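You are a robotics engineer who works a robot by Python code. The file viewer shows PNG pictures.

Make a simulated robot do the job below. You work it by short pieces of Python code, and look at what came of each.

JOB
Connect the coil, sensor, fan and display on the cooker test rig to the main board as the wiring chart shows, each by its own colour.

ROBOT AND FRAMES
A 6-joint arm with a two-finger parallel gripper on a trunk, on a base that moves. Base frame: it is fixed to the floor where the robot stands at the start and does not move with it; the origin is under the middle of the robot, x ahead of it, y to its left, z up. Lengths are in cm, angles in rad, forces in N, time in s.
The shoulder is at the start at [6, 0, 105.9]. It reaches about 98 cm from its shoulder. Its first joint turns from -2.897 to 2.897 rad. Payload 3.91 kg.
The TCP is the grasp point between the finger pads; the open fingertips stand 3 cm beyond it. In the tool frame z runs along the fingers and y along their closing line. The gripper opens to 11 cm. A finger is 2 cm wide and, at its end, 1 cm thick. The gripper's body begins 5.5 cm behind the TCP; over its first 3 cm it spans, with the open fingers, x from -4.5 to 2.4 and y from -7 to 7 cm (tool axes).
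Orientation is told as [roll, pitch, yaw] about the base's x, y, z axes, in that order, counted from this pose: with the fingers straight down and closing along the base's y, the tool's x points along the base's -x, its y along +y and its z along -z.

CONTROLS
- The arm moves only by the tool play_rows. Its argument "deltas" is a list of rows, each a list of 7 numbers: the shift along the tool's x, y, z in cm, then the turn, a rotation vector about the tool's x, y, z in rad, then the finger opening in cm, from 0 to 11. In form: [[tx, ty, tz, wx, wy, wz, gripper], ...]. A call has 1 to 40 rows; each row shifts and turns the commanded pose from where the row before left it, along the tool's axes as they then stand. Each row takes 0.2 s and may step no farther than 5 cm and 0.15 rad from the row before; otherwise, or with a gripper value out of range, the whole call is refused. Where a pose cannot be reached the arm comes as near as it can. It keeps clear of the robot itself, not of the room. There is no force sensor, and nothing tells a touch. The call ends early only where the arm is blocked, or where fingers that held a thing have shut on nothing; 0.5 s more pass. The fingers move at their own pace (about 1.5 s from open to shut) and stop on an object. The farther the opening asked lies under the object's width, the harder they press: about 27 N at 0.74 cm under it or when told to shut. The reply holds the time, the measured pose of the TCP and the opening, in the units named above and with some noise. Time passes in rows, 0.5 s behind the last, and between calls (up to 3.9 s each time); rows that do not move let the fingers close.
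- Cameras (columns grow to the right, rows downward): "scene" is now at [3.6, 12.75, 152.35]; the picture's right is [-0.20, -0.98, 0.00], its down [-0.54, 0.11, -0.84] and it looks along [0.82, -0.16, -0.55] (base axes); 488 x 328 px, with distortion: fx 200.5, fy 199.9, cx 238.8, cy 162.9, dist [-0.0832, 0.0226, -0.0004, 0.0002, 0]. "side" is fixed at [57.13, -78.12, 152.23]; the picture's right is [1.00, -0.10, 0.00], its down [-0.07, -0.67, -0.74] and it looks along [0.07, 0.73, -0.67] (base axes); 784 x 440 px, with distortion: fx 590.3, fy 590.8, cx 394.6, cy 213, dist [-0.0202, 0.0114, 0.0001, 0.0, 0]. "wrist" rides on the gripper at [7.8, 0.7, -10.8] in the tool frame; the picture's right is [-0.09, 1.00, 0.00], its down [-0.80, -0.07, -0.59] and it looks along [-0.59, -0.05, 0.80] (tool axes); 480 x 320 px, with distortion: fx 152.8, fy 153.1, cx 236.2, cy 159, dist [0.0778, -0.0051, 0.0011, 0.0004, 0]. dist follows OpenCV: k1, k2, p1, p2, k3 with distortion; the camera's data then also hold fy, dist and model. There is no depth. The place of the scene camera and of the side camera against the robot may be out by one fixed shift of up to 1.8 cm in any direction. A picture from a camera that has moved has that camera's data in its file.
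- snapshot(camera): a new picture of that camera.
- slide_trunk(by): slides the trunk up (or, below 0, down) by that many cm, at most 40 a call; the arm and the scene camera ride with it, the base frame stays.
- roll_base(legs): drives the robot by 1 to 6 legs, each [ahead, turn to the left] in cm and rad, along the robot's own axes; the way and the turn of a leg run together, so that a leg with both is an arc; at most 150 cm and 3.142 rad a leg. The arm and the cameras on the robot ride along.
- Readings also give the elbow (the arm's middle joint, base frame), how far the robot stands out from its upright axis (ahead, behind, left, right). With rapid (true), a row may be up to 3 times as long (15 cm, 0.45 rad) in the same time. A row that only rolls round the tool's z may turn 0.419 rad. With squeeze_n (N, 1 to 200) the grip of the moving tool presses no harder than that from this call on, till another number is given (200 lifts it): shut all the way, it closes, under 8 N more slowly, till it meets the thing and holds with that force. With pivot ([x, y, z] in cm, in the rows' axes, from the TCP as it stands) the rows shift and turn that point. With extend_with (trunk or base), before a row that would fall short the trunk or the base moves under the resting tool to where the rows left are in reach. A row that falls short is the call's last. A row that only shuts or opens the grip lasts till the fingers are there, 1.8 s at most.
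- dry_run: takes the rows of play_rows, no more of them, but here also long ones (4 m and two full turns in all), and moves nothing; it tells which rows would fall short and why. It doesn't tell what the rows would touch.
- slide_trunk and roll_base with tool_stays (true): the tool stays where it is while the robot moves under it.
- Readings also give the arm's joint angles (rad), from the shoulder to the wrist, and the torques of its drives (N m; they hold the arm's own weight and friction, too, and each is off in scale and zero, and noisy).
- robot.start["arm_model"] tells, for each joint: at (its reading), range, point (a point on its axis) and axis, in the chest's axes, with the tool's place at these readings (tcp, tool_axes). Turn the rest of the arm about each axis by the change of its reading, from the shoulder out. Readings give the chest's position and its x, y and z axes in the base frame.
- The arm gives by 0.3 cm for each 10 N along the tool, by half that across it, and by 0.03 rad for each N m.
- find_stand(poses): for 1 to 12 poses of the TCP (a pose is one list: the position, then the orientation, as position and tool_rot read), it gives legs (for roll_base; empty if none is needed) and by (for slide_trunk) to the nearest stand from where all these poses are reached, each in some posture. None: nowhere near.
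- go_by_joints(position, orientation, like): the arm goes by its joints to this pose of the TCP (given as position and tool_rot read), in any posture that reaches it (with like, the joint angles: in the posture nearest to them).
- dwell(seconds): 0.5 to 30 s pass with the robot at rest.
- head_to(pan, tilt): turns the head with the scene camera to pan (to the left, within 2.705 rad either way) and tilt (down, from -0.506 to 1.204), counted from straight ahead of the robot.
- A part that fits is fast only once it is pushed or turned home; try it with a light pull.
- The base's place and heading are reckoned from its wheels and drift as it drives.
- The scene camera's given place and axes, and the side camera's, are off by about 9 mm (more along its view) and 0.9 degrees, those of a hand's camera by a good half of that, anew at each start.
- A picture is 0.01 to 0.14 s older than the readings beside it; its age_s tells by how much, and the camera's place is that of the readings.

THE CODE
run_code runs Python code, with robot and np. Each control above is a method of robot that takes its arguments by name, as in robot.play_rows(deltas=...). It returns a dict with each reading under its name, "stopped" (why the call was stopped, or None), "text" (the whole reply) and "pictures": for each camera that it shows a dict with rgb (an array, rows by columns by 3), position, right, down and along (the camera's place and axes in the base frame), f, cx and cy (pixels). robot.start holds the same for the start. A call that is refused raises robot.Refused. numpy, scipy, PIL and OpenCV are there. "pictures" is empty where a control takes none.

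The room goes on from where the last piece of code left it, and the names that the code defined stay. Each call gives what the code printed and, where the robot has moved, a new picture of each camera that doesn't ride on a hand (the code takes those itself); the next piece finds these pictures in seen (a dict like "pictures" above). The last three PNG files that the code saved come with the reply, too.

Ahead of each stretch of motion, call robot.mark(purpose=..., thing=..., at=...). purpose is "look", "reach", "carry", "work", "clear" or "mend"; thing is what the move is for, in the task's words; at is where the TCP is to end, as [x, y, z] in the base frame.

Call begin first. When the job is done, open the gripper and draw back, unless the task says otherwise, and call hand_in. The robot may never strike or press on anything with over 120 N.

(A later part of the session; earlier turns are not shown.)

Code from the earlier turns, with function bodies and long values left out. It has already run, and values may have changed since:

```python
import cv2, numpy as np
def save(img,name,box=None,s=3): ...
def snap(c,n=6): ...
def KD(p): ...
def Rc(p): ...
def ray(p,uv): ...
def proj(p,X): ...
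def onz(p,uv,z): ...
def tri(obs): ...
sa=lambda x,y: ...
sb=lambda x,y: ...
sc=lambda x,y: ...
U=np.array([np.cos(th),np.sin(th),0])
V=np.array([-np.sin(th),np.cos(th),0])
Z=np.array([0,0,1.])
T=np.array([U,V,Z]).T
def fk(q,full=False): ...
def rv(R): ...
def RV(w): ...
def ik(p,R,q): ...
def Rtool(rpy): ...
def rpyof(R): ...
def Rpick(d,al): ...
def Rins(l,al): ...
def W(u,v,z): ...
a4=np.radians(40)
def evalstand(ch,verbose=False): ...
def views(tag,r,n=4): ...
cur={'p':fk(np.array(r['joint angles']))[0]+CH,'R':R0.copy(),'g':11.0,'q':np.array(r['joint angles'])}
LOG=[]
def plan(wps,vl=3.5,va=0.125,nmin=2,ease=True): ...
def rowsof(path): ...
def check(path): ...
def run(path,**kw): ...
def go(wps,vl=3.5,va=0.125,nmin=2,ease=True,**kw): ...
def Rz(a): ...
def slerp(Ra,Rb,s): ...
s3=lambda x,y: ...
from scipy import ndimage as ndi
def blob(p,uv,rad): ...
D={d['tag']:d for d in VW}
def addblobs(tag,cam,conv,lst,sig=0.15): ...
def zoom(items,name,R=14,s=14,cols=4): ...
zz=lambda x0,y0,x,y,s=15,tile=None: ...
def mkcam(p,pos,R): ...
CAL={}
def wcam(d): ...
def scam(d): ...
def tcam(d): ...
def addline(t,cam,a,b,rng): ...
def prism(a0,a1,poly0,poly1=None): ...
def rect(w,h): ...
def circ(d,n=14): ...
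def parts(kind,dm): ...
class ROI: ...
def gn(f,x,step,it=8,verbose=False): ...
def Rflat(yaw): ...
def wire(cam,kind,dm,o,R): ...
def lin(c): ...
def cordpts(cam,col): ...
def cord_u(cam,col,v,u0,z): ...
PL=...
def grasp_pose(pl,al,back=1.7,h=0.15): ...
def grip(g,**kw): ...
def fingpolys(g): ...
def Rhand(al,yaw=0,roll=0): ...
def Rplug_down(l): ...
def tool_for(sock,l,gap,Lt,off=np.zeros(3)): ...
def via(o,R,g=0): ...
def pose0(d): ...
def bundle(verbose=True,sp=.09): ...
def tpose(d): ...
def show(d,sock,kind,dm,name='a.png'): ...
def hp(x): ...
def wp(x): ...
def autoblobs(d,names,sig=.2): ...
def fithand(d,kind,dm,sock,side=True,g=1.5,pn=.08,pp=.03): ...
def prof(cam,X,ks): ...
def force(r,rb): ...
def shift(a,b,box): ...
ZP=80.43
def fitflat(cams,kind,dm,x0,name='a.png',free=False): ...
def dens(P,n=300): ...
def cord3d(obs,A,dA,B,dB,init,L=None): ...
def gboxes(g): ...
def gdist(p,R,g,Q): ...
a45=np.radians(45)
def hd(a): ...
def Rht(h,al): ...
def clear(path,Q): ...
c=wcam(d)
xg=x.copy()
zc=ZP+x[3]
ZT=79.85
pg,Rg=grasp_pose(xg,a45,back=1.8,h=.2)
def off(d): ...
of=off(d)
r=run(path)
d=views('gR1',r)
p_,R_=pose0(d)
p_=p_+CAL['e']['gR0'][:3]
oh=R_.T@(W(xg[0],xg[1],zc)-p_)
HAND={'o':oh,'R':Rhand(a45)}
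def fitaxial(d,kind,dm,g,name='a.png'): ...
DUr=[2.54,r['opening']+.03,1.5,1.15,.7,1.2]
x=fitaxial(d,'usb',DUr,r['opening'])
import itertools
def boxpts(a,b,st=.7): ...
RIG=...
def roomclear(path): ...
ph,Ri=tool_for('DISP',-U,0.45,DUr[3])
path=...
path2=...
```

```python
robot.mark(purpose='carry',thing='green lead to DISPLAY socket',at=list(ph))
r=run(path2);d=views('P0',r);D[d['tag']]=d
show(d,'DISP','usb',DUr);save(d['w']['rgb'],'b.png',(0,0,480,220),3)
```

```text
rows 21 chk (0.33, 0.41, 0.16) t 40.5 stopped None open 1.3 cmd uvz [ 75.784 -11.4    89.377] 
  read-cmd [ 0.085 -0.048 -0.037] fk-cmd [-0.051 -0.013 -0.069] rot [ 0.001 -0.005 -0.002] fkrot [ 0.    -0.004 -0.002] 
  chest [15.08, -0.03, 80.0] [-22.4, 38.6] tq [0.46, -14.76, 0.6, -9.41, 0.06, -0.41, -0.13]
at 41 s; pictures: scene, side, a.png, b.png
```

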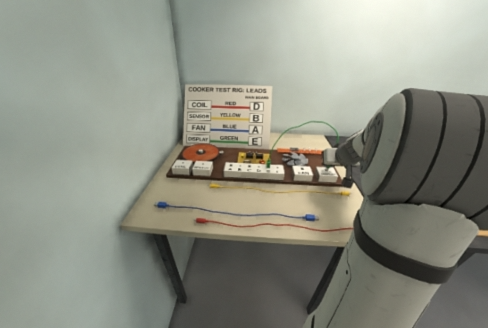

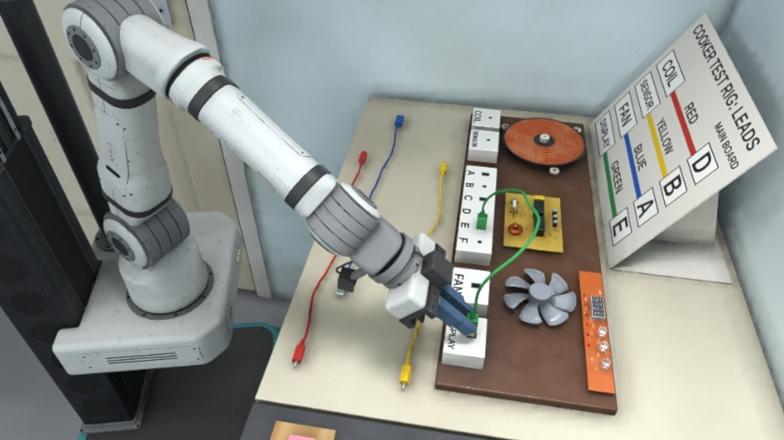

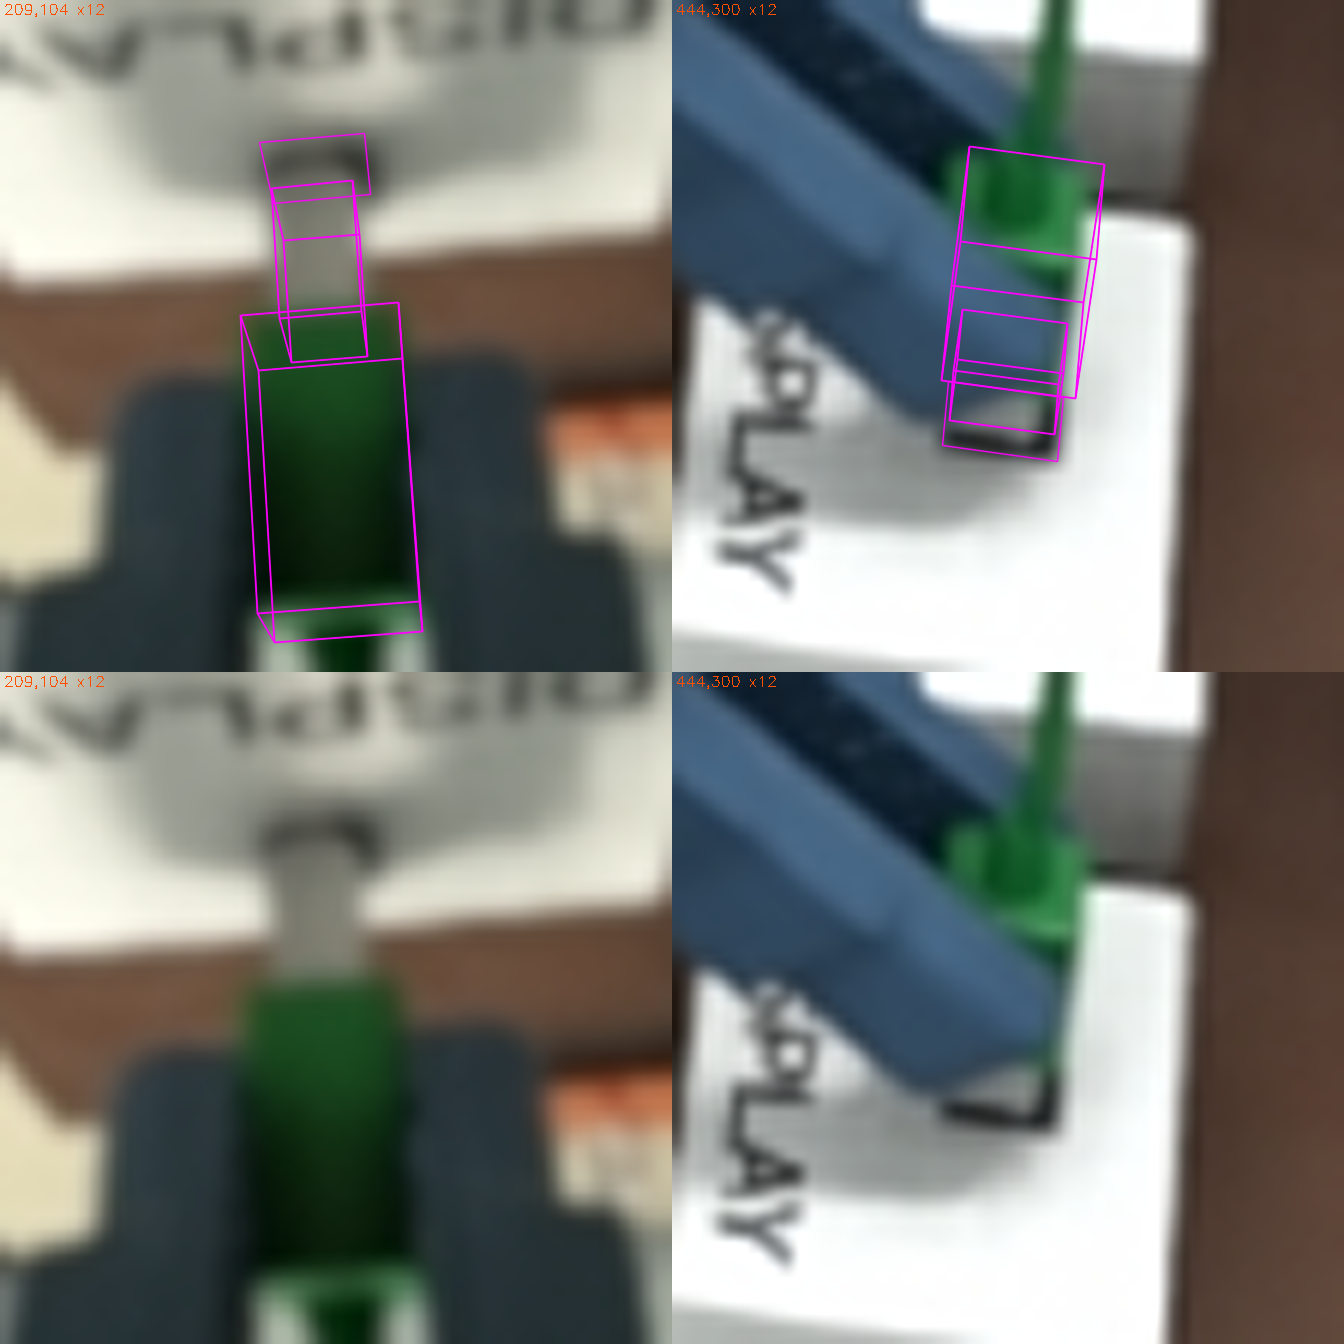

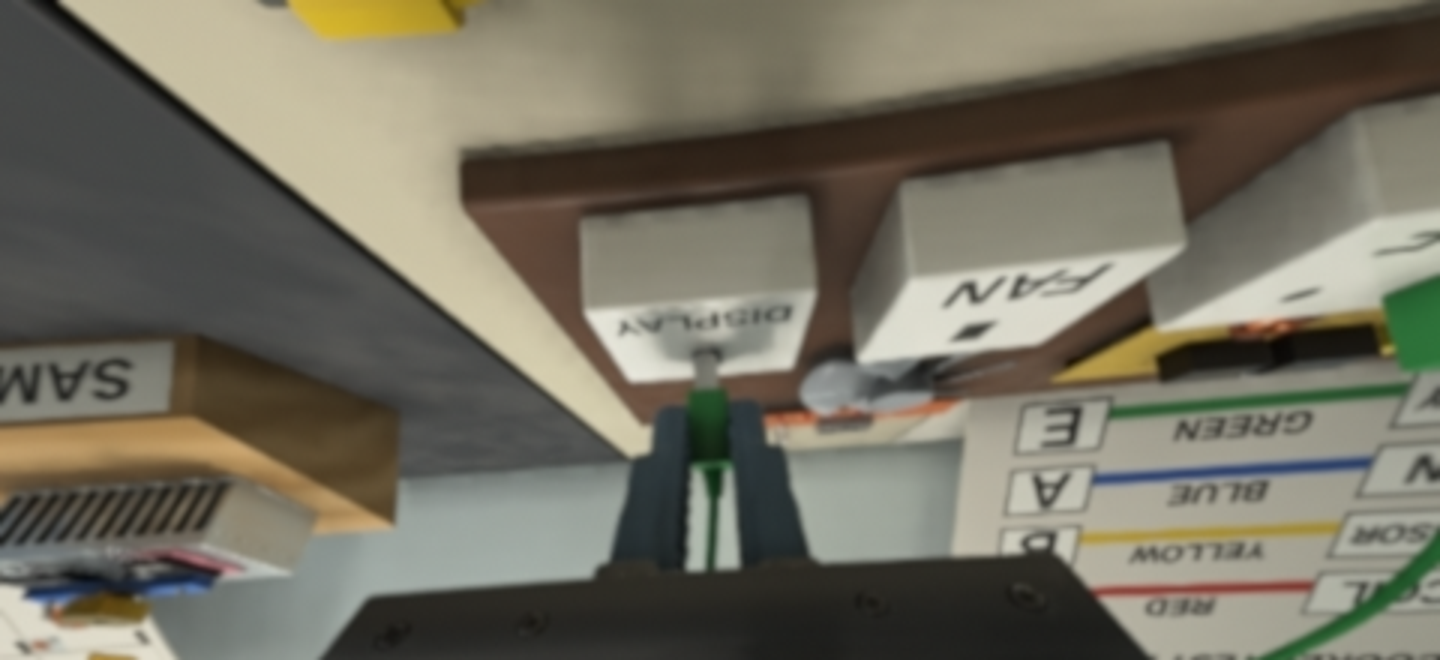

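```python
def line(cam,X,dirn,ks,ch=None):
    uv=proj(cam,[X+dirn*k for k in ks]);a=np.array([ndi.map_coordinates(cam['f32'][...,j],[uv[:,1],uv[:,0]],order=3) for j in range(3)]).T
    return a if ch is None else a@np.array(ch)
ks=np.arange(-1.4,1.41,.1);X=CAL['X']['DISP'];s=scam(d);c=wcam(d)
print(np.c_[ks,line(CAL['side'],X,U,ks,[1,0,0]),line(s,X-V*.3,U,ks,[1,0,0]),line(s,X+Z*.3,U,ks,[1,0,0]),line(s,X+Z*4.2,U,ks,[0,1,-1]),line(s,X+Z*3.5,U,ks,[1,0,0]),line(s,X+Z*1.5,U,ks,[1,0,0]),line(c,X-Z*.05,V,ks,[1,0,0]),line(c,X+Z*.15,V,ks,[1,0,0]),line(c,X+Z*.8,V,ks,[1,0,0]),line(c,X+Z*1.3,V,ks,[0,0,1])].round(1))
```

```text
[[ -1.4 254.6 145.1  72.7 -17.6  80.2  62.9 168.1 198.  174.2  68.2]
 [ -1.3 254.7 141.4  65.5 -13.   81.3  62.7 157.  190.6 176.1  67.7]
 [ -1.2 255.  134.4  63.4  -5.   82.   62.5 149.5 184.5 177.   66.2]
 [ -1.1 254.7 128.9  62.9   7.7  81.9  63.  145.3 177.6 177.6  64.7]
 [ -1.  254.3 125.2  63.6  22.2  80.2  62.9 141.6 169.8 178.2  63.8]
 [ -0.9 257.7 124.5  63.   34.9  73.9  63.2 137.7 162.6 178.   62.4]
 [ -0.8 248.  117.3  62.2  42.6  66.8  64.  133.2 156.5 176.   60. ]
 [ -0.7 202.2  91.8  62.3  45.   60.7  65.1 127.6 148.9 174.5  56.3]
 [ -0.6 122.2  65.1  63.1  44.6  54.3  66.5 116.7 136.5 168.3  54.1]
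 [ -0.5  60.1  51.5  64.8  44.2  47.5  67.4  98.5 118.6 152.   57.4]
 [ -0.4  38.2  50.6  69.8  44.6  42.9  68.4  82.8 104.4 131.7  63.1]
 [ -0.3  40.6  49.8  78.9  45.4  42.1  70.2  77.5 100.9 118.9  66. ]
 [ -0.2  42.2  51.7  90.7  46.4  43.9  72.2  79.1 102.3 116.2  66.3]
 [ -0.1  41.7  55.6 104.1  47.6  47.9  74.4  82.4 102.8 118.   67.6]
 [  0.   42.1  59.7 115.5  48.7  52.6  76.4  83.5 104.7 120.2  68.8]
 [  0.1  42.3  68.3 123.3  50.9  57.8  77.2  80.9 107.5 121.8  70.3]
 [  0.2  42.7  75.9 127.2  53.2  62.5  77.3  72.4 106.3 124.2  69.5]
 [  0.3  40.1  70.3 121.1  53.2  64.6  74.7  60.8  93.6 133.2  64.7]
 [  0.4  38.8  53.2  92.   48.3  70.8  74.3  61.4  75.8 149.8  57.5]
 [  0.5  58.6  57.1  60.3  37.8 104.6  94.2  76.5  79.9 163.7  52.6]
 [  0.6 118.6 101.2  94.4  25.  169.2 145.7  94.9 101.3 168.8  54.5]
 [  0.7 197.9 167.8 161.3  13.8 217.4 197.6 108.9 118.7 169.4  59. ]
 [  0.8 251.8 216.8 208.    6.8 235.  220.5 117.  127.4 168.4  60.6]
 [  0.9 258.4 234.  219.7   3.7 236.3 226.6 120.8 132.9 166.7  60.3]
 [  1.  253.2 234.9 222.1   2.2 237.9 228.3 124.  138.6 163.8  60.2]
 [  1.1 255.1 237.3 226.1   1.8 238.4 231.  126.2 144.9 159.8  60.6]
 [  1.2 254.8 241.5 232.2   2.  238.8 235.1 128.4 151.7 157.1  63.4]
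 [  1.3 254.7 245.4 238.2   2.6 240.2 237.5 129.7 156.3 156.7  63.9]
 [  1.4 254.9 248.3 242.2   3.6 242.7 238.5 131.5 159.7 157.1  64.1]]
at 41 s; pictures: none, as the robot has not moved
```

```python
def insert(sock,du,dv,gap,Lt,thing,tag):
    rb=LOG[-1];p0=cur['p'].copy();R=cur['R'];sag=(rb['fk'][0]-p0)[2]
    robot.mark(purpose='work',thing=thing,at=list(p0+W(du,dv,-gap-Lt)))
    z1=gap+.55;zs=np.linspace(.1,z1,max(3,int(z1/.25)+1))
    r=run([(p0+W(du*.7,dv*.7,-.03),R,0)]+[(p0+W(du,dv,-z),R,0) for z in zs]);d=views(tag+'in',r);D[d['tag']]=d
    lag=(r['fk'][0]-cur['p'])[2]-sag;F=force(r,rb);print('ENTER lag',round(lag,2),'force',F)
    if lag>.3 or F[2]<-7.5: print('NOT ENTERED');return d,False
    p1=cur['p'].copy();z2=Lt-.55+.6
    r=run([(p1-Z*z,R,0) for z in np.linspace(0,z2,6)[1:]]);d1=views(tag+'press',r);D[d1['tag']]=d1
    print('PRESS force',force(r,rb),'travel',(r['fk'][0]-rb['fk'][0])@T)
    pn=cur['p'].copy();pn[2]=r['fk'][0][2];p1=cur['p'].copy()
    r=run([(p1+(pn+Z*.3-p1)*s,R,0) for s in(.35,.7,.9,1)]);d=views(tag+'pull',r);D[d['tag']]=d
    print('PULL force',force(r,rb),'rise',(r['fk'][0]-d1['r']['fk'][0])@T)
    m=proj(CAL['side'],CAL['X'][sock]+Z*1.2)
    zoom([(D[tag+t][c],mm) for c,mm in(('w',(237,132)),('s',m)) for t in('in','press','pull')],'a.png',R=24,s=10,cols=3)
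    return d,True
d,ok=insert('DISP',.18,.07,.35,1.15,'green plug into DISPLAY socket','P')
if not ok: show(d,'DISP','usb',DUr)
```

```text
rows 5 chk (0.64, 0.4, 0.02) t 42.1 stopped None open 1.3 cmd uvz [ 75.964 -11.33   88.477] 
  read-cmd [-0.023  0.036 -0.067] fk-cmd [-0.019 -0.042  0.025] rot [-0.002 -0.004 -0.002] fkrot [-0.002 -0.006 -0.001] 
  chest [15.08, -0.03, 80.0] [-22.4, 38.6] tq [0.18, -12.18, 0.63, -7.82, -0.08, 0.09, -0.09]
ENTER lag 0.09 force [ 0.749  0.775 -3.904]
rows 5 chk (0.62, 0.37, 0.01) t 43.3 stopped None open 1.3 cmd uvz [ 75.964 -11.33   87.277] 
  read-cmd [-0.025  0.005  0.413] fk-cmd [-0.022 -0.067  0.487] rot [-0.003 -0.016 -0.001] fkrot [-0.001 -0.016 -0.001] 
  chest [14.96, 0.02, 80.04] [-22.4, 38.6] tq [0.75, -6.85, 0.45, -3.03, -0.54, 0.44, -0.11]
PRESS force [  0.398  -0.481 -13.187] travel [ 0.209  0.016 -1.545]
rows 4 chk (0.62, 0.38, 0.04) t 45.1 stopped None open 1.3 cmd uvz [ 75.964 -11.33   88.063] 
  read-cmd [ 0.077  0.012 -0.263] fk-cmd [-0.069 -0.025 -0.202] rot [-0.001 -0.003 -0.003] fkrot [-0.002  0.     0.001] 
  chest [15.21, 0.01, 80.03] [-22.4, 38.6] tq [-0.4, -16.79, 0.56, -10.68, 0.34, -0.45, -0.15]
PULL force [0.054 1.241 3.149] rise [-0.047  0.042  0.098]
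at 46 s; pictures: scene, side, a.png
```

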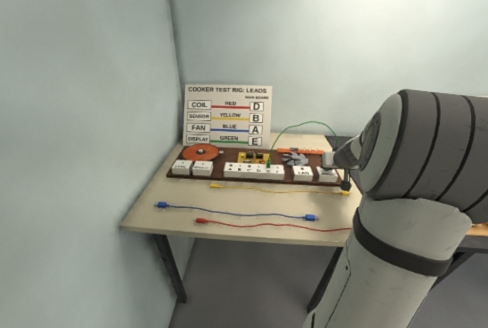

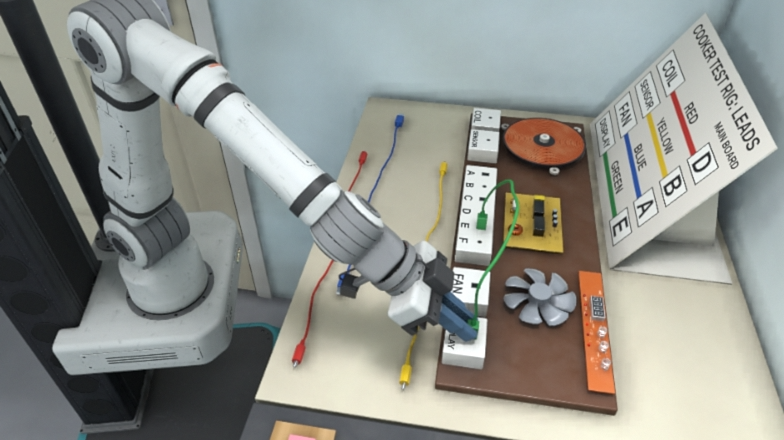

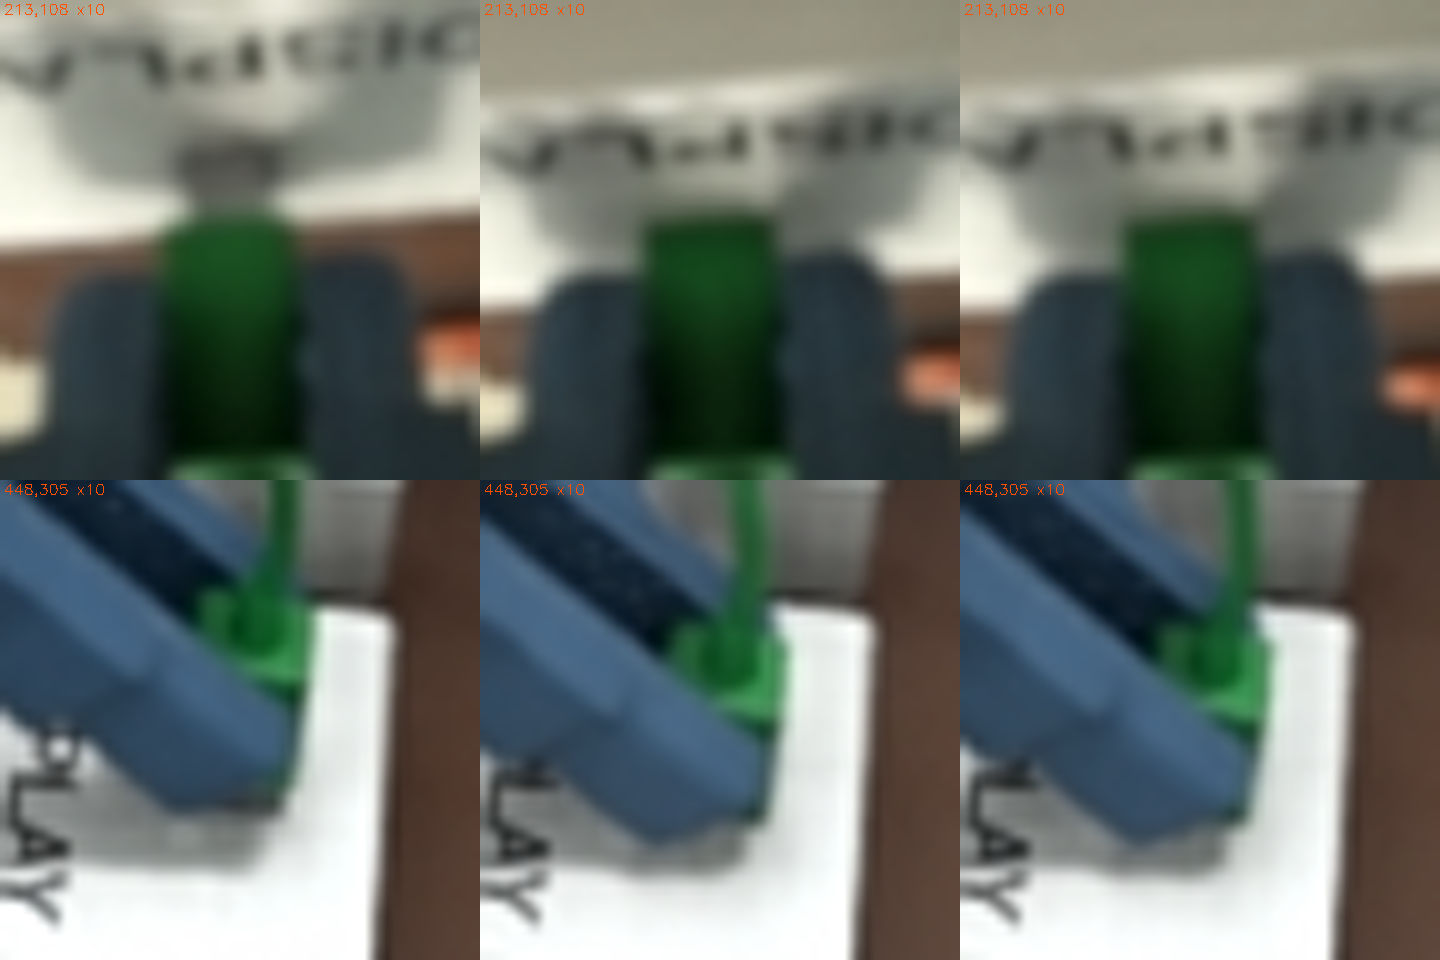

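```python
ZP=80.52;DU=[2.54,1.5,1.33,1.15,1.16,.7]
xb=fitflat([wcam(D['w3']),scam(d)],'usb',DU,PL['bL'],name=None)
def release_rows(g=3.6,back=(.8,2.6,5)):
    p0=cur['p']-Z*.2;R=cur['R'];g0=LOG[-1]['opening']
    return [(p0,R,g0+(g-g0)*.5),(p0,R,g),(p0,R,g)]+[(p0-R[:,2]*b,R,g) for b in back]
def chain(head,wps,**kw):
    keep=dict(cur);cur['p'],cur['R'],cur['g']=head[-1]
    try: tail=plan(wps,**kw)
    finally: cur.update(keep)
    return tail
pg,Rg=grasp_pose(xb,a4);pre=pg-Rg[:,2]*2+Z*2.5
head=release_rows();R=cur['R']
tail=chain(head,[(W(66,4,96),slerp(R,Rg,.3),4),(W(60,30,92),slerp(R,Rg,.85),4),(pre,Rg,4)],va=.14,vl=4)
print(len(tail),check(head+tail),roomclear(head+tail))
robot.mark(purpose='clear',thing='green plug in DISPLAY socket',at=list(head[-1][0]))
r=run(head);views('Prel',r)
robot.mark(purpose='reach',thing='blue lead, left plug',at=list(pg))
r=run(tail);d=views('bL0',r)
autoblobs(d,['COIL']);bundle(False);print(CAL['e']['bL0'][:3]@T,off(d)@T)
x=fitflat([wcam(d),wcam(D['w3']),scam(D['Prel'])],'usb',DU,xb,free=True)
save(d['w']['rgb'],'b.png',(0,0,480,220),3);save(D['Prel']['w']['rgb'],'c.png',(0,0,480,220),3)
```

```text
flat fit [58.916 45.725 -0.021] 1.35 [0.008 0.007 0.004]
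18 (0.54, 0.38, 0.29) {'table': np.float64(7.0), 'wall': np.float64(15.3), 'rig': np.float64(6.6), 'fing': [0.5, 0.5, 0.5, 1.1, 2.3, 4.0, 4.6, 5.9, 7.7, 9.3, 10.4, 11.1, 11.4, 11.6, 11.7, 11.7, 11.7, 11.8, 11.8, 11.9, 11.9, 11.6, 11.4, 11.5]}
rows 6 chk (0.59, 0.38, 0.05) t 47.5 stopped None open 3.59 cmd uvz [ 72.428 -11.342  91.399] 
  read-cmd [ 0.088  0.024 -0.009] fk-cmd [ 0.002  0.075 -0.132] rot [ 0.001 -0.005  0.001] fkrot [-0.001 -0.003  0.001] 
  chest [15.21, 0.02, 80.04] [-22.4, 38.6] tq [0.04, -12.11, -0.21, -8.99, 0.01, -0.37, 0.0]
rows 18 chk (0.54, 0.48, 0.29) t 51.6 stopped None open 3.91 cmd uvz [58.813 40.839 86.48 ] 
  read-cmd [ 0.151 -0.036 -0.01 ] fk-cmd [ 0.107 -0.017 -0.017] rot [-0.002  0.001  0.003] fkrot [-0.002 -0.001  0.001] 
  chest [15.2, 0.02, 80.04] [-22.4, 38.6] tq [0.06, -13.12, 0.65, -8.39, 0.45, 0.37, -0.02]
COIL [454.21  119.001] [-1.755 -1.21 ]
[ 0.039 -0.087  0.016] [ 0.115 -0.11  -0.014]
flat fit [58.877 45.742 -0.019 -0.028  0.035 -0.005] 1.3 [0.01  0.01  0.004 0.021 0.01  0.008]
at 52 s; pictures: scene, side, a.png, b.png, c.png
```

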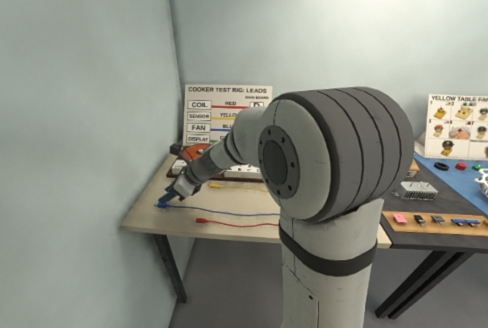

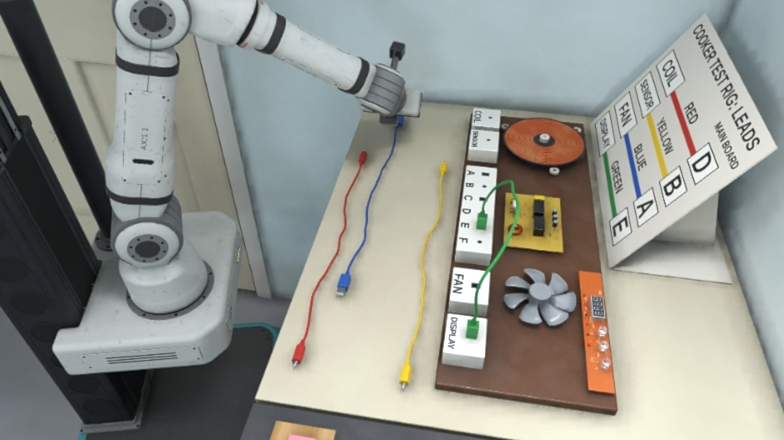

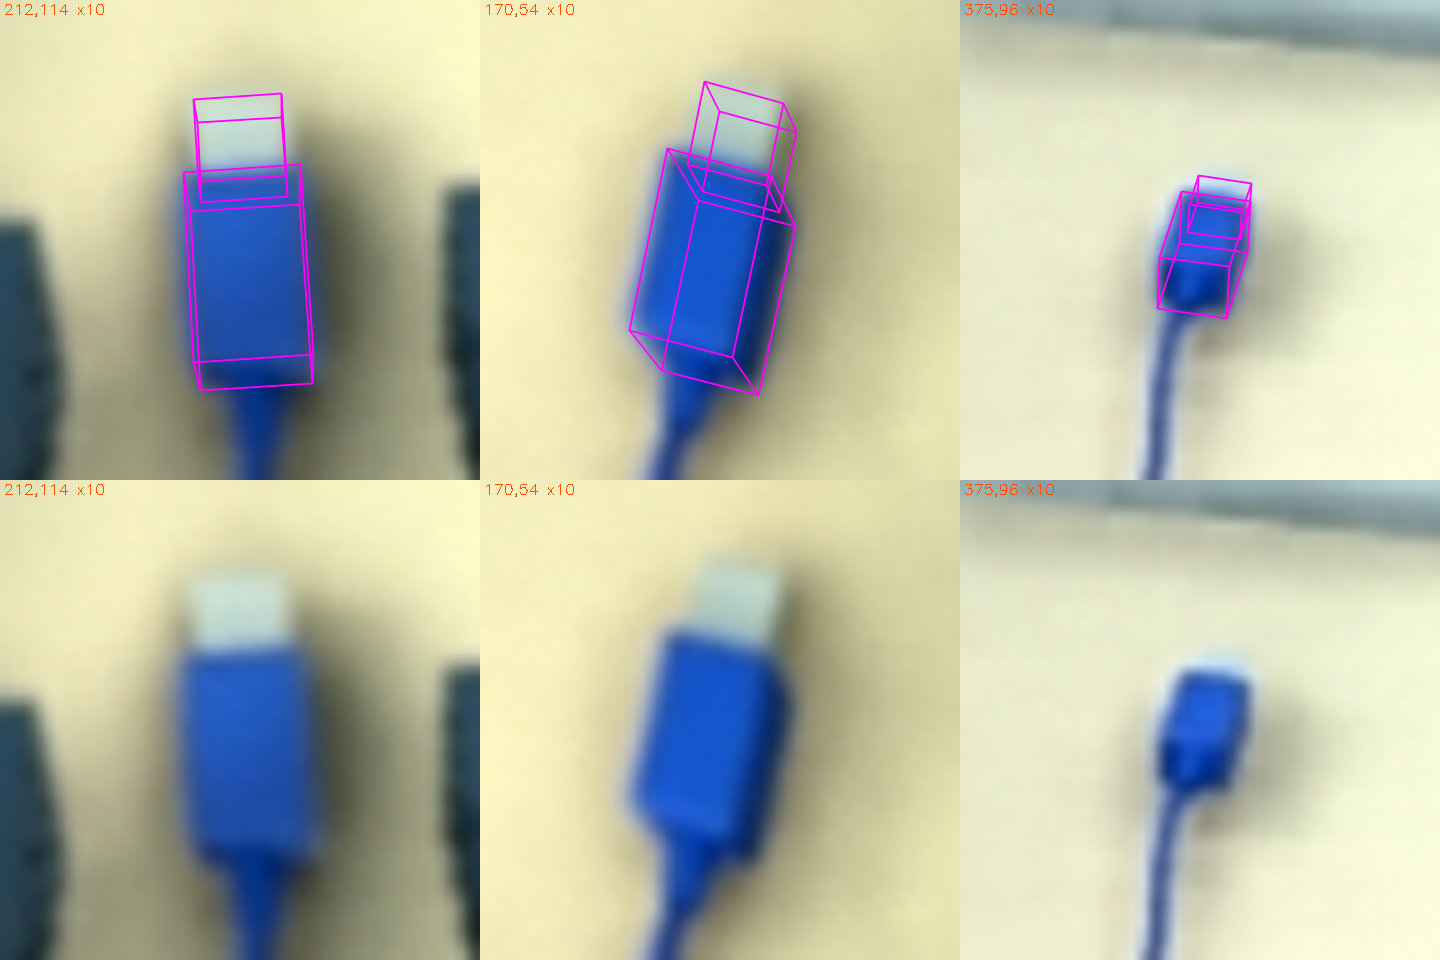

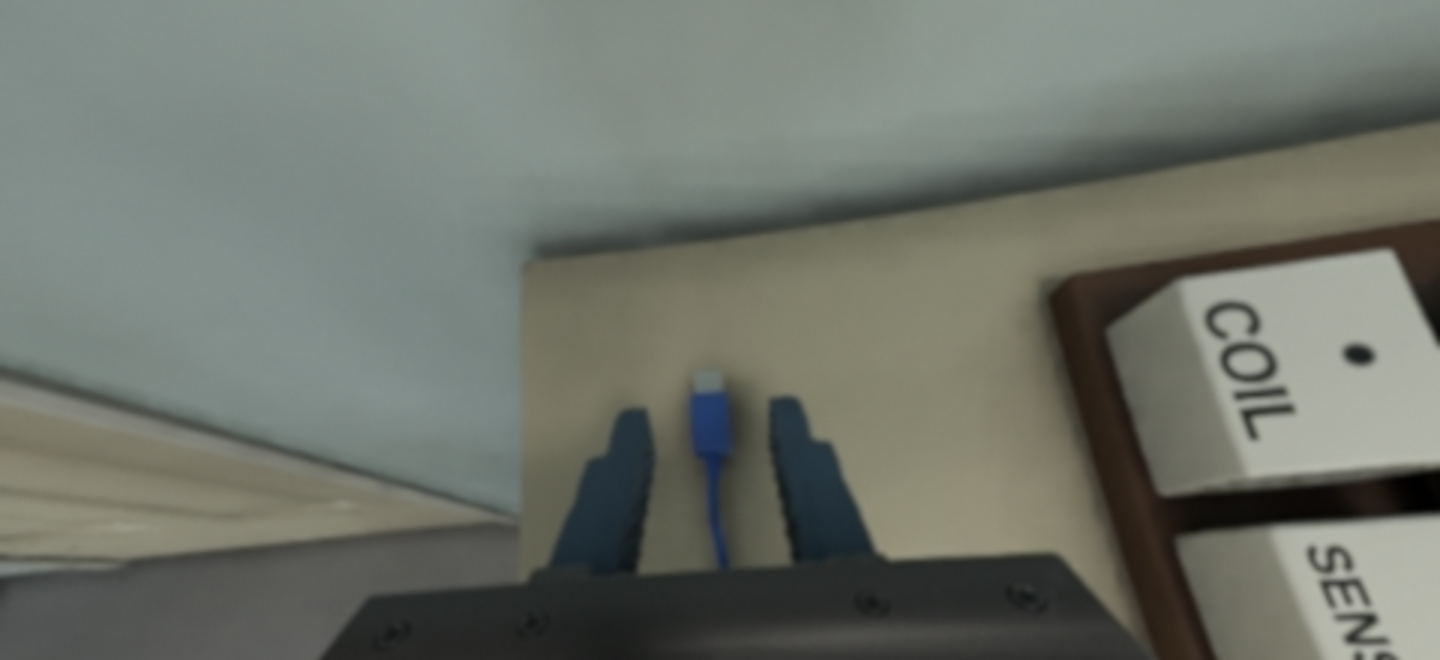

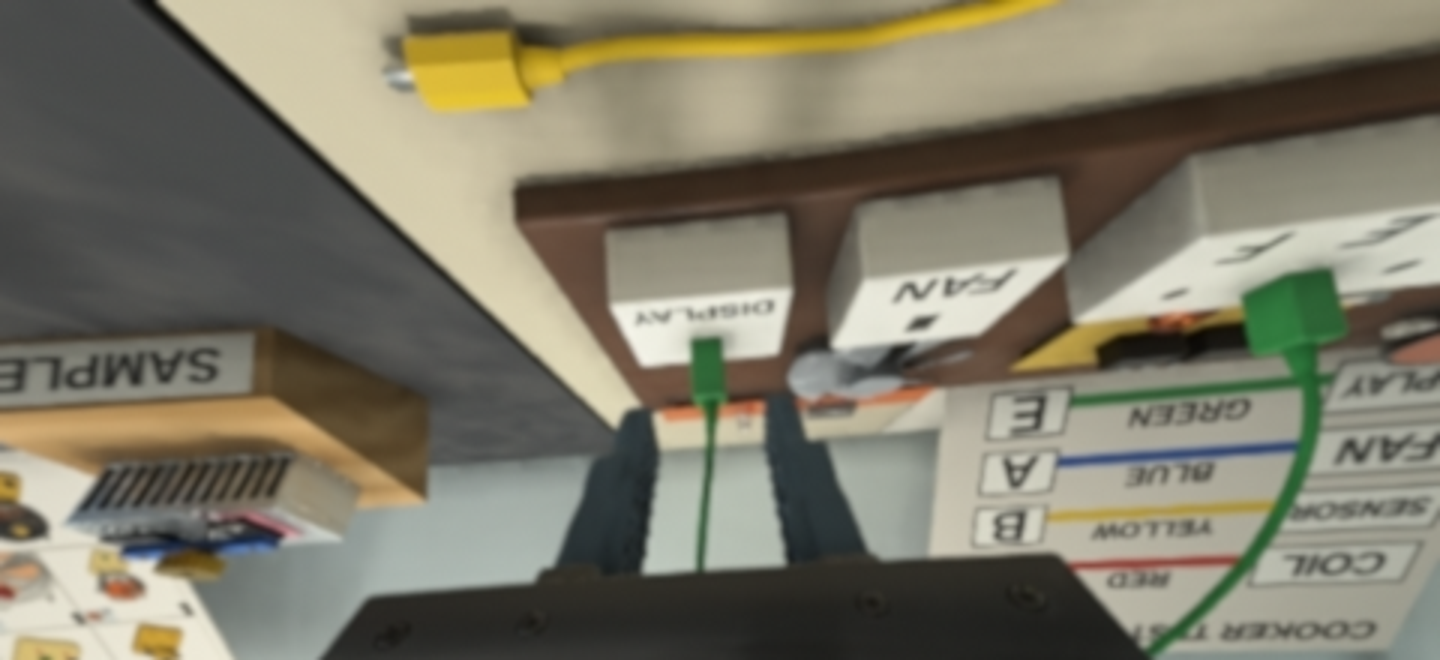

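```python
def take(xp,al,back,h,dpre,tag,kind,dm,zc,gpre=3.2):
    global HAND
    pg,Rg=grasp_pose(xp,al,back,h);e=CAL['e'].get(dpre['tag'],np.zeros(6))[:3];of=.5*off(dpre)+.5*e
    path=plan([(pg-of,Rg,gpre)],vl=2);path.append((path[-1][0],Rg,0))
    r=run(path);d=views(tag,r);D[tag]=d
    p_,R_=pose0(d);p_=p_+e;oh=R_.T@(W(xp[0],xp[1],zc)-p_);print('oh',oh,'corner z',(p_+R_@[-1,0,3])[2]-ZT);oh[1]=0;HAND={'o':oh,'R':Rhand(al)}
    x=fitaxial(d,kind,dm,r['opening']);HAND['o']=HAND['o']+HAND['R']@[x[0],0,0]
    return d
xb=x.copy();d=take(xb,a4,1.7,.15,d,'bL1','usb',DU,80.5)
ph,Ri=tool_for('A',V,0.45,DU[3],off=-V*.2);Ra=cur['R']
path=plan([via(W(60,43,86),slerp(Ra,Ri,.15)),via(W(68,35,90.5),slerp(Ra,Ri,.65)),via(W(77.2,25.3,88.5),slerp(Ra,Ri,.98)),(ph,Ri,0)],va=.14)
print(len(path),check(path),roomclear(path))
```

```text
rows 5 chk (0.51, 0.77, 0.04) t 53.4 stopped None open 1.49 cmd uvz [58.737 42.486 82.693] 
  read-cmd [ 0.023  0.085 -0.003] fk-cmd [0.085 0.01  0.027] rot [-0.002  0.001  0.001] fkrot [-0.001 -0.002 -0.001] 
  chest [15.19, 0.03, 80.04] [-22.4, 38.6] tq [0.61, -14.04, 0.23, -7.48, 0.3, 0.29, -0.09]
oh [0.466 0.003 3.973] corner z 0.15488440811398618
axial [-0.012  0.019  0.013] 2.6041042963661214
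14 (0.18, 0.78, 0.26) {'table': np.float64(4.8), 'wall': np.float64(7.5), 'rig': np.float64(4.7), 'fing': [13.3, 13.0, 12.8, 12.2, 11.5, 10.7, 9.9, 9.0, 7.8, 6.6, 6.1, 5.0, 3.3, 2.0]}
at 53 s; pictures: scene, side, a.png
```

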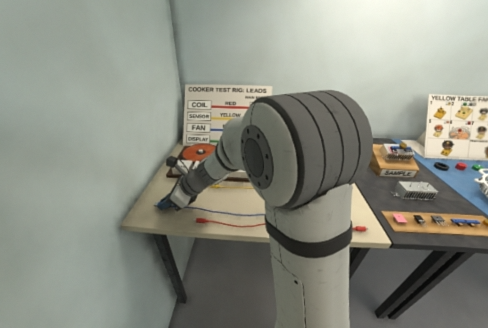

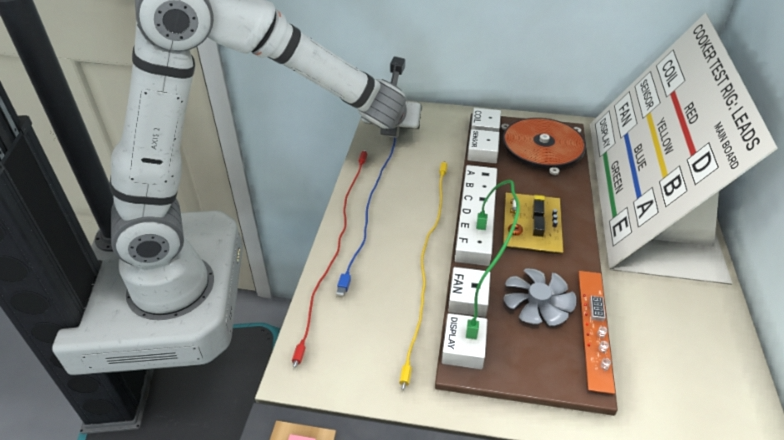

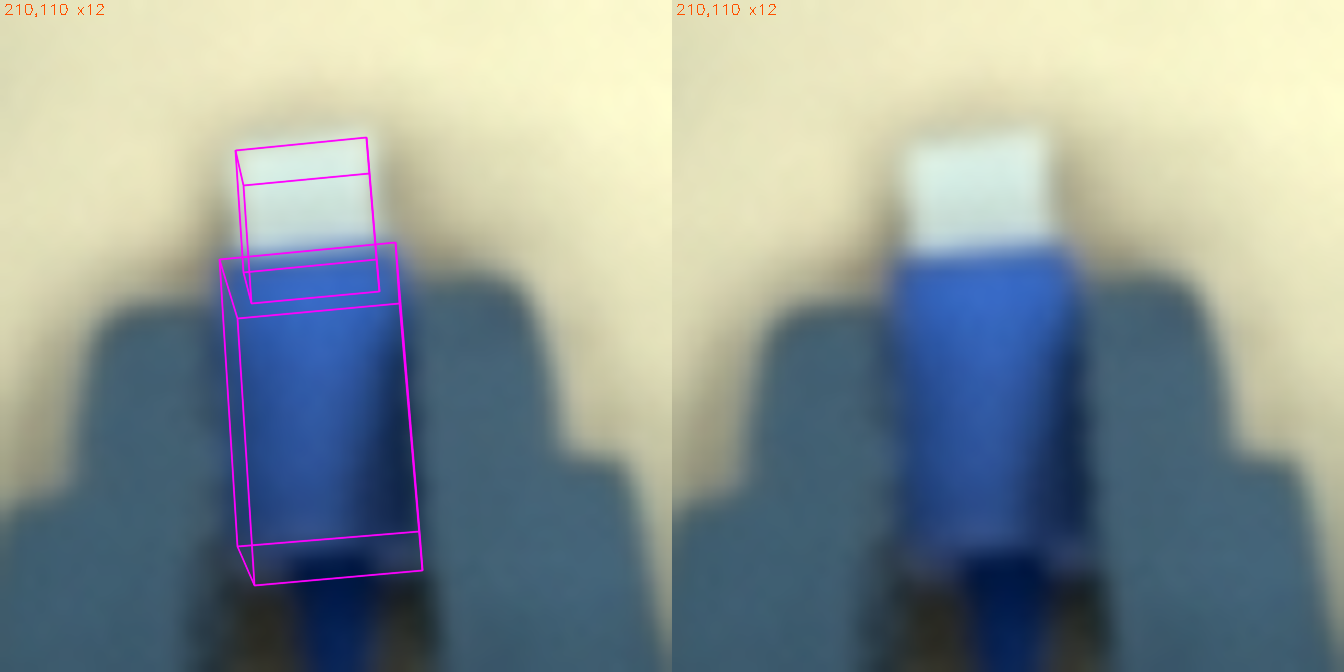

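```python
robot.mark(purpose='carry',thing='blue lead to main board socket A',at=list(ph))
r=run(path);d=views('A0',r);D[d['tag']]=d
show(d,'A','usb',DU);save(d['w']['rgb'],'b.png',(0,0,480,220),3)
ks=np.arange(-1,1.81,.1);X=CAL['X']['A'];s=scam(d);c=wcam(d);red=[1,0,0]
print(np.c_[ks,prof(CAL['side'],X,ks),prof(s,X,ks),prof(c,X,ks),line(CAL['side'],X,U,ks,red),line(s,X+Z*1.5,U,ks,[-1,0,1]),line(c,X-Z*.1,U,ks,red),line(c,X+Z*.7,U,ks,red)].round(1))
```

```text
rows 14 chk (0.18, 0.78, 0.26) t 56.7 stopped None open 1.49 cmd uvz [77.983 26.354 89.489] 
  read-cmd [ 0.164 -0.002  0.011] fk-cmd [ 0.104  0.038 -0.032] rot [ 0.002  0.002 -0.003] fkrot [ 0.004  0.002 -0.004] 
  chest [15.2, 0.03, 80.04] [-22.4, 38.6] tq [0.24, -25.11, 0.3, -8.6, -0.71, 0.29, -0.08]
[[ -1.  229.9 192.7 104.5 231.2  12.2 150.  186.6]
 [ -0.9 230.8 190.7 102.4 227.1  23.  142.9 184.7]
 [ -0.8 231.4 189.  101.  209.7  38.2 128.9 182.5]
 [ -0.7 230.4 186.1  99.8 169.8  55.8 108.7 177. ]
 [ -0.6 222.4 176.9  98.1 112.7  73.2  88.2 159.8]
 [ -0.5 200.  154.6  95.7  66.2  87.4  74.9 128.9]
 [ -0.4 162.1 119.5  92.4  43.1  96.7  67.8 102.3]
 [ -0.3 116.9  83.4  85.5  37.9 102.   62.6  93.3]
 [ -0.2  74.3  60.   71.5  40.7 104.3  58.2  92.6]
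 [ -0.1  44.8  56.4  52.4  41.6 105.1  54.1  92.6]
 [ -0.   37.4  73.2  42.1  40.3 105.4  50.5  92.9]
 [  0.1  53.9  99.5  52.2  38.8 105.6  47.4  92.8]
 [  0.2  90.1 120.1  71.3  34.8 105.8  45.6  92.6]
 [  0.3 137.5 128.9  86.2  29.6 105.8  44.8  92.3]
 [  0.4 182.9 130.9  92.3  35.  105.1  45.5  91.1]
 [  0.5 214.  131.   93.3  60.7 102.9  47.5  97.3]
 [  0.6 229.1 130.1  93.1 110.   97.1  58.2 123.2]
 [  0.7 232.6 127.3  93.  167.8  86.6  82.8 160. ]
 [  0.8 231.2 120.9  92.5 208.8  71.3 112.2 181.4]
 [  0.9 229.6 109.2  91.8 228.4  53.  135.4 187.1]
 [  1.  229.3  93.4  90.7 232.3  34.8 149.4 186.5]
 [  1.1 230.4  78.   87.3 230.1  20.  156.9 186. ]
 [  1.2 232.5  66.7  77.5 229.   10.3 160.9 186. ]
 [  1.3 232.8  59.8  58.6 228.7   4.5 163.2 185.6]
 [  1.4 225.2  56.4  37.8 228.8   1.2 165.5 187.1]
 [  1.5 202.3  55.   26.2 229.6  -0.6 169.6 189.3]
 [  1.6 162.2  54.6  23.5 231.8  -2.  172.3 190.8]
 [  1.7 115.7  54.7  22.8 235.3  -4.3 175.3 189.1]
 [  1.8  78.3  55.2  22.5 230.8  -7.4 178.7 175.3]]
at 57 s; pictures: scene, side, a.png, b.png
```

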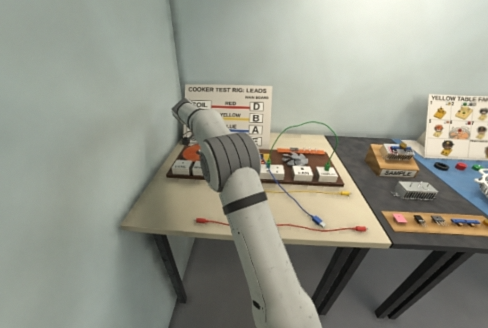

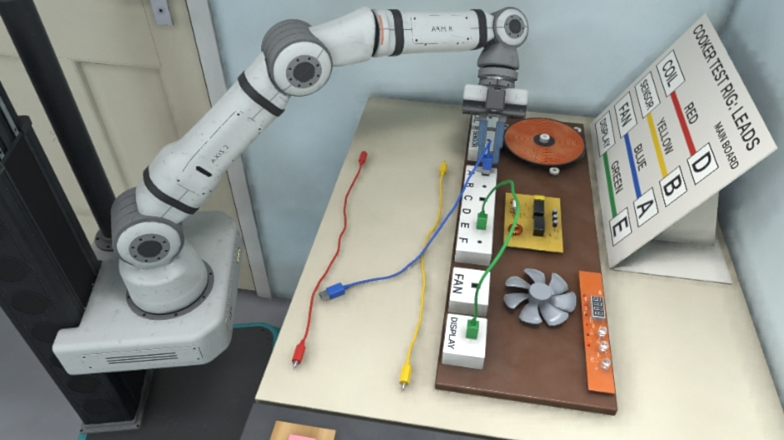

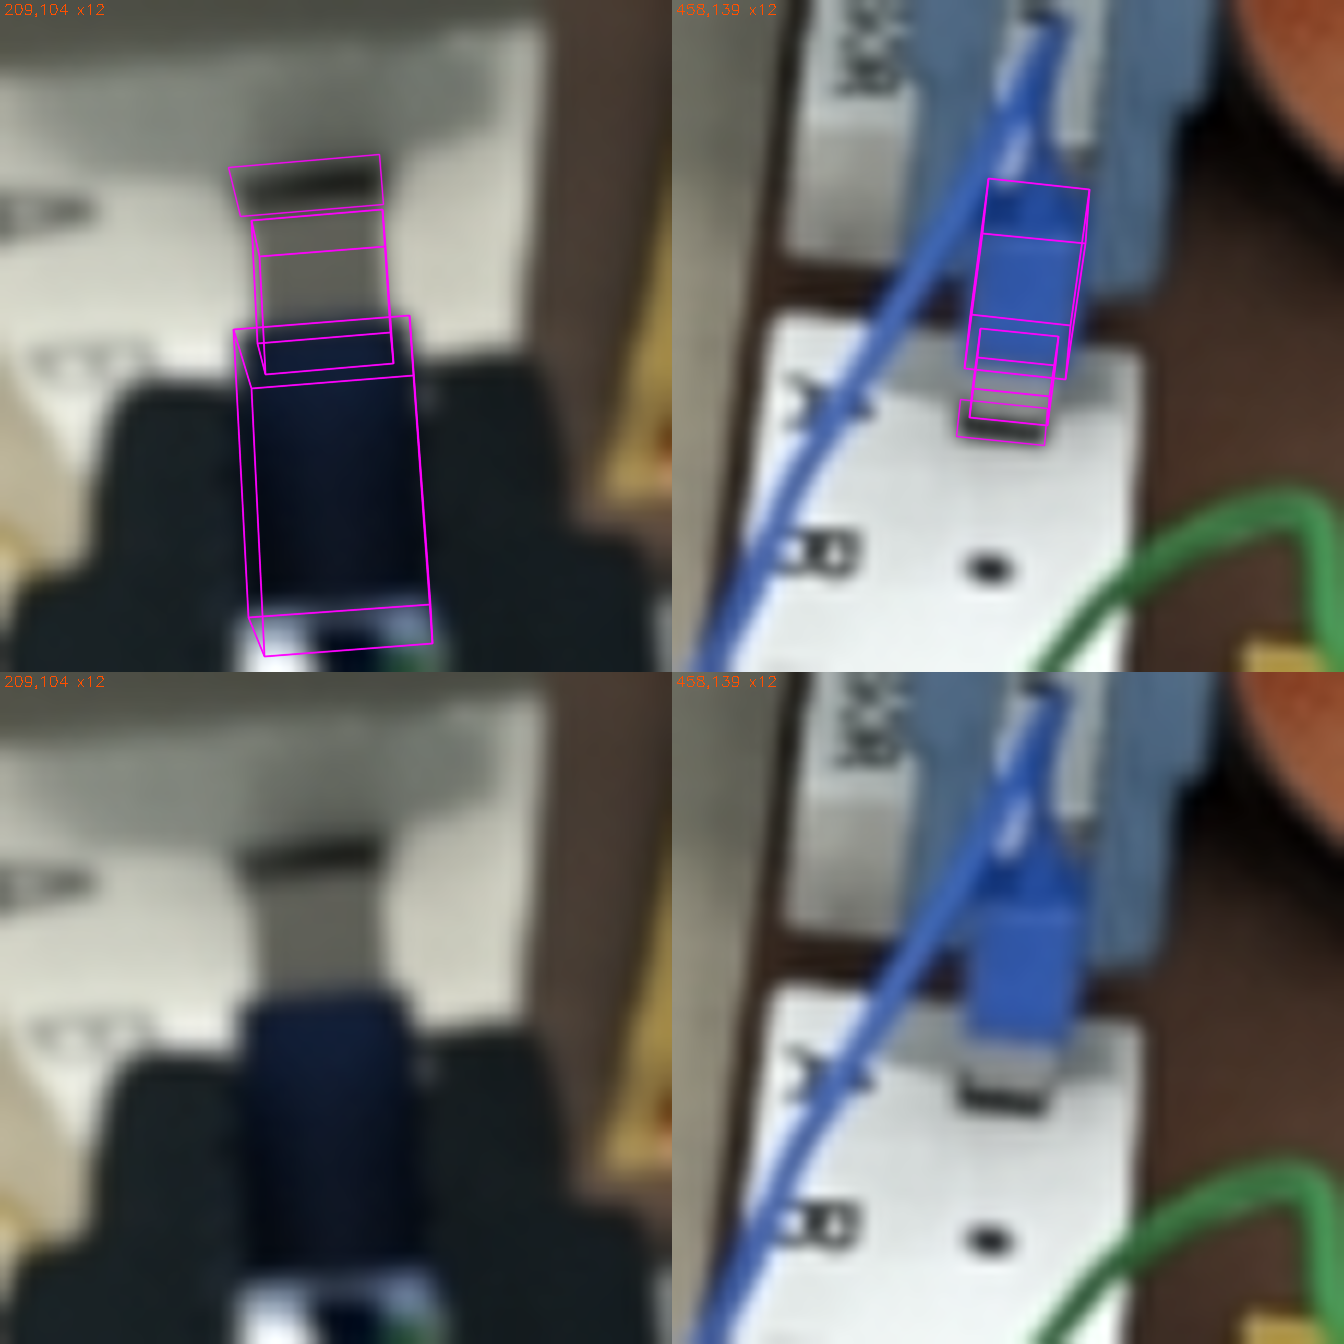

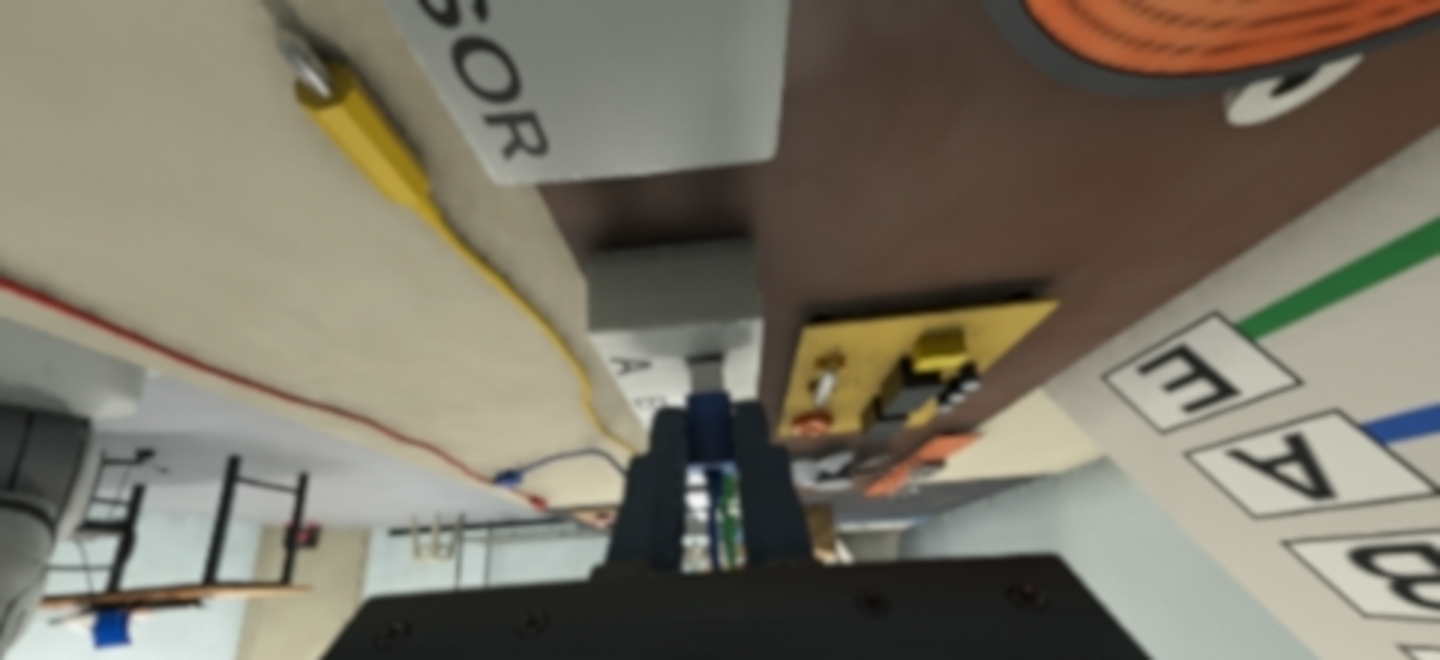

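```python
d,ok=insert('A',-.06,.05,.38,1.15,'blue plug into socket A','A')
if not ok: show(d,'A','usb',DU)
save(d['s']['rgb'],'b.png',(290,130,520,340),5)
```

```text
rows 5 chk (0.23, 1.76, 0.01) t 58.1 stopped None open 1.49 cmd uvz [77.923 26.404 88.559] 
  read-cmd [0.156 0.044 0.061] fk-cmd [0.046 0.089 0.047] rot [ 0.001  0.002 -0.003] fkrot [-0.001  0.003 -0.004] 
  chest [15.19, 0.03, 80.04] [-22.4, 38.6] tq [-0.21, -23.36, 0.82, -8.57, -0.57, 0.43, -0.08]
ENTER lag 0.08 force [-0.706  0.017 -1.339]
rows 5 chk (0.25, 1.74, 0.02) t 59.3 stopped None open 1.49 cmd uvz [77.923 26.404 87.359] 
  read-cmd [0.046 0.065 0.571] fk-cmd [0.109 0.124 0.456] rot [-0.006 -0.004 -0.003] fkrot [-0.007 -0.004 -0.003] 
  chest [15.04, -0.02, 80.01] [-22.4, 38.6] tq [-0.6, -15.74, 0.66, -4.36, 1.08, -0.43, -0.04]
PRESS force [ -1.451  -0.204 -14.342] travel [-0.055  0.137 -1.643]
rows 4 chk (0.26, 1.74, 0.01) t 60.3 stopped None open 1.49 cmd uvz [77.923 26.404 88.115] 
  read-cmd [ 0.083  0.044 -0.175] fk-cmd [ 0.087  0.015 -0.192] rot [-0.001  0.006 -0.005] fkrot [ 0.001  0.005 -0.004] 
  chest [15.13, -0.02, 79.98] [-22.4, 38.6] tq [0.76, -27.49, 0.69, -10.42, -1.2, 0.44, -0.11]
PULL force [0.915 0.221 4.34 ] rise [-0.022 -0.109  0.108]
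at 60 s; pictures: scene, side, a.png, b.png
```

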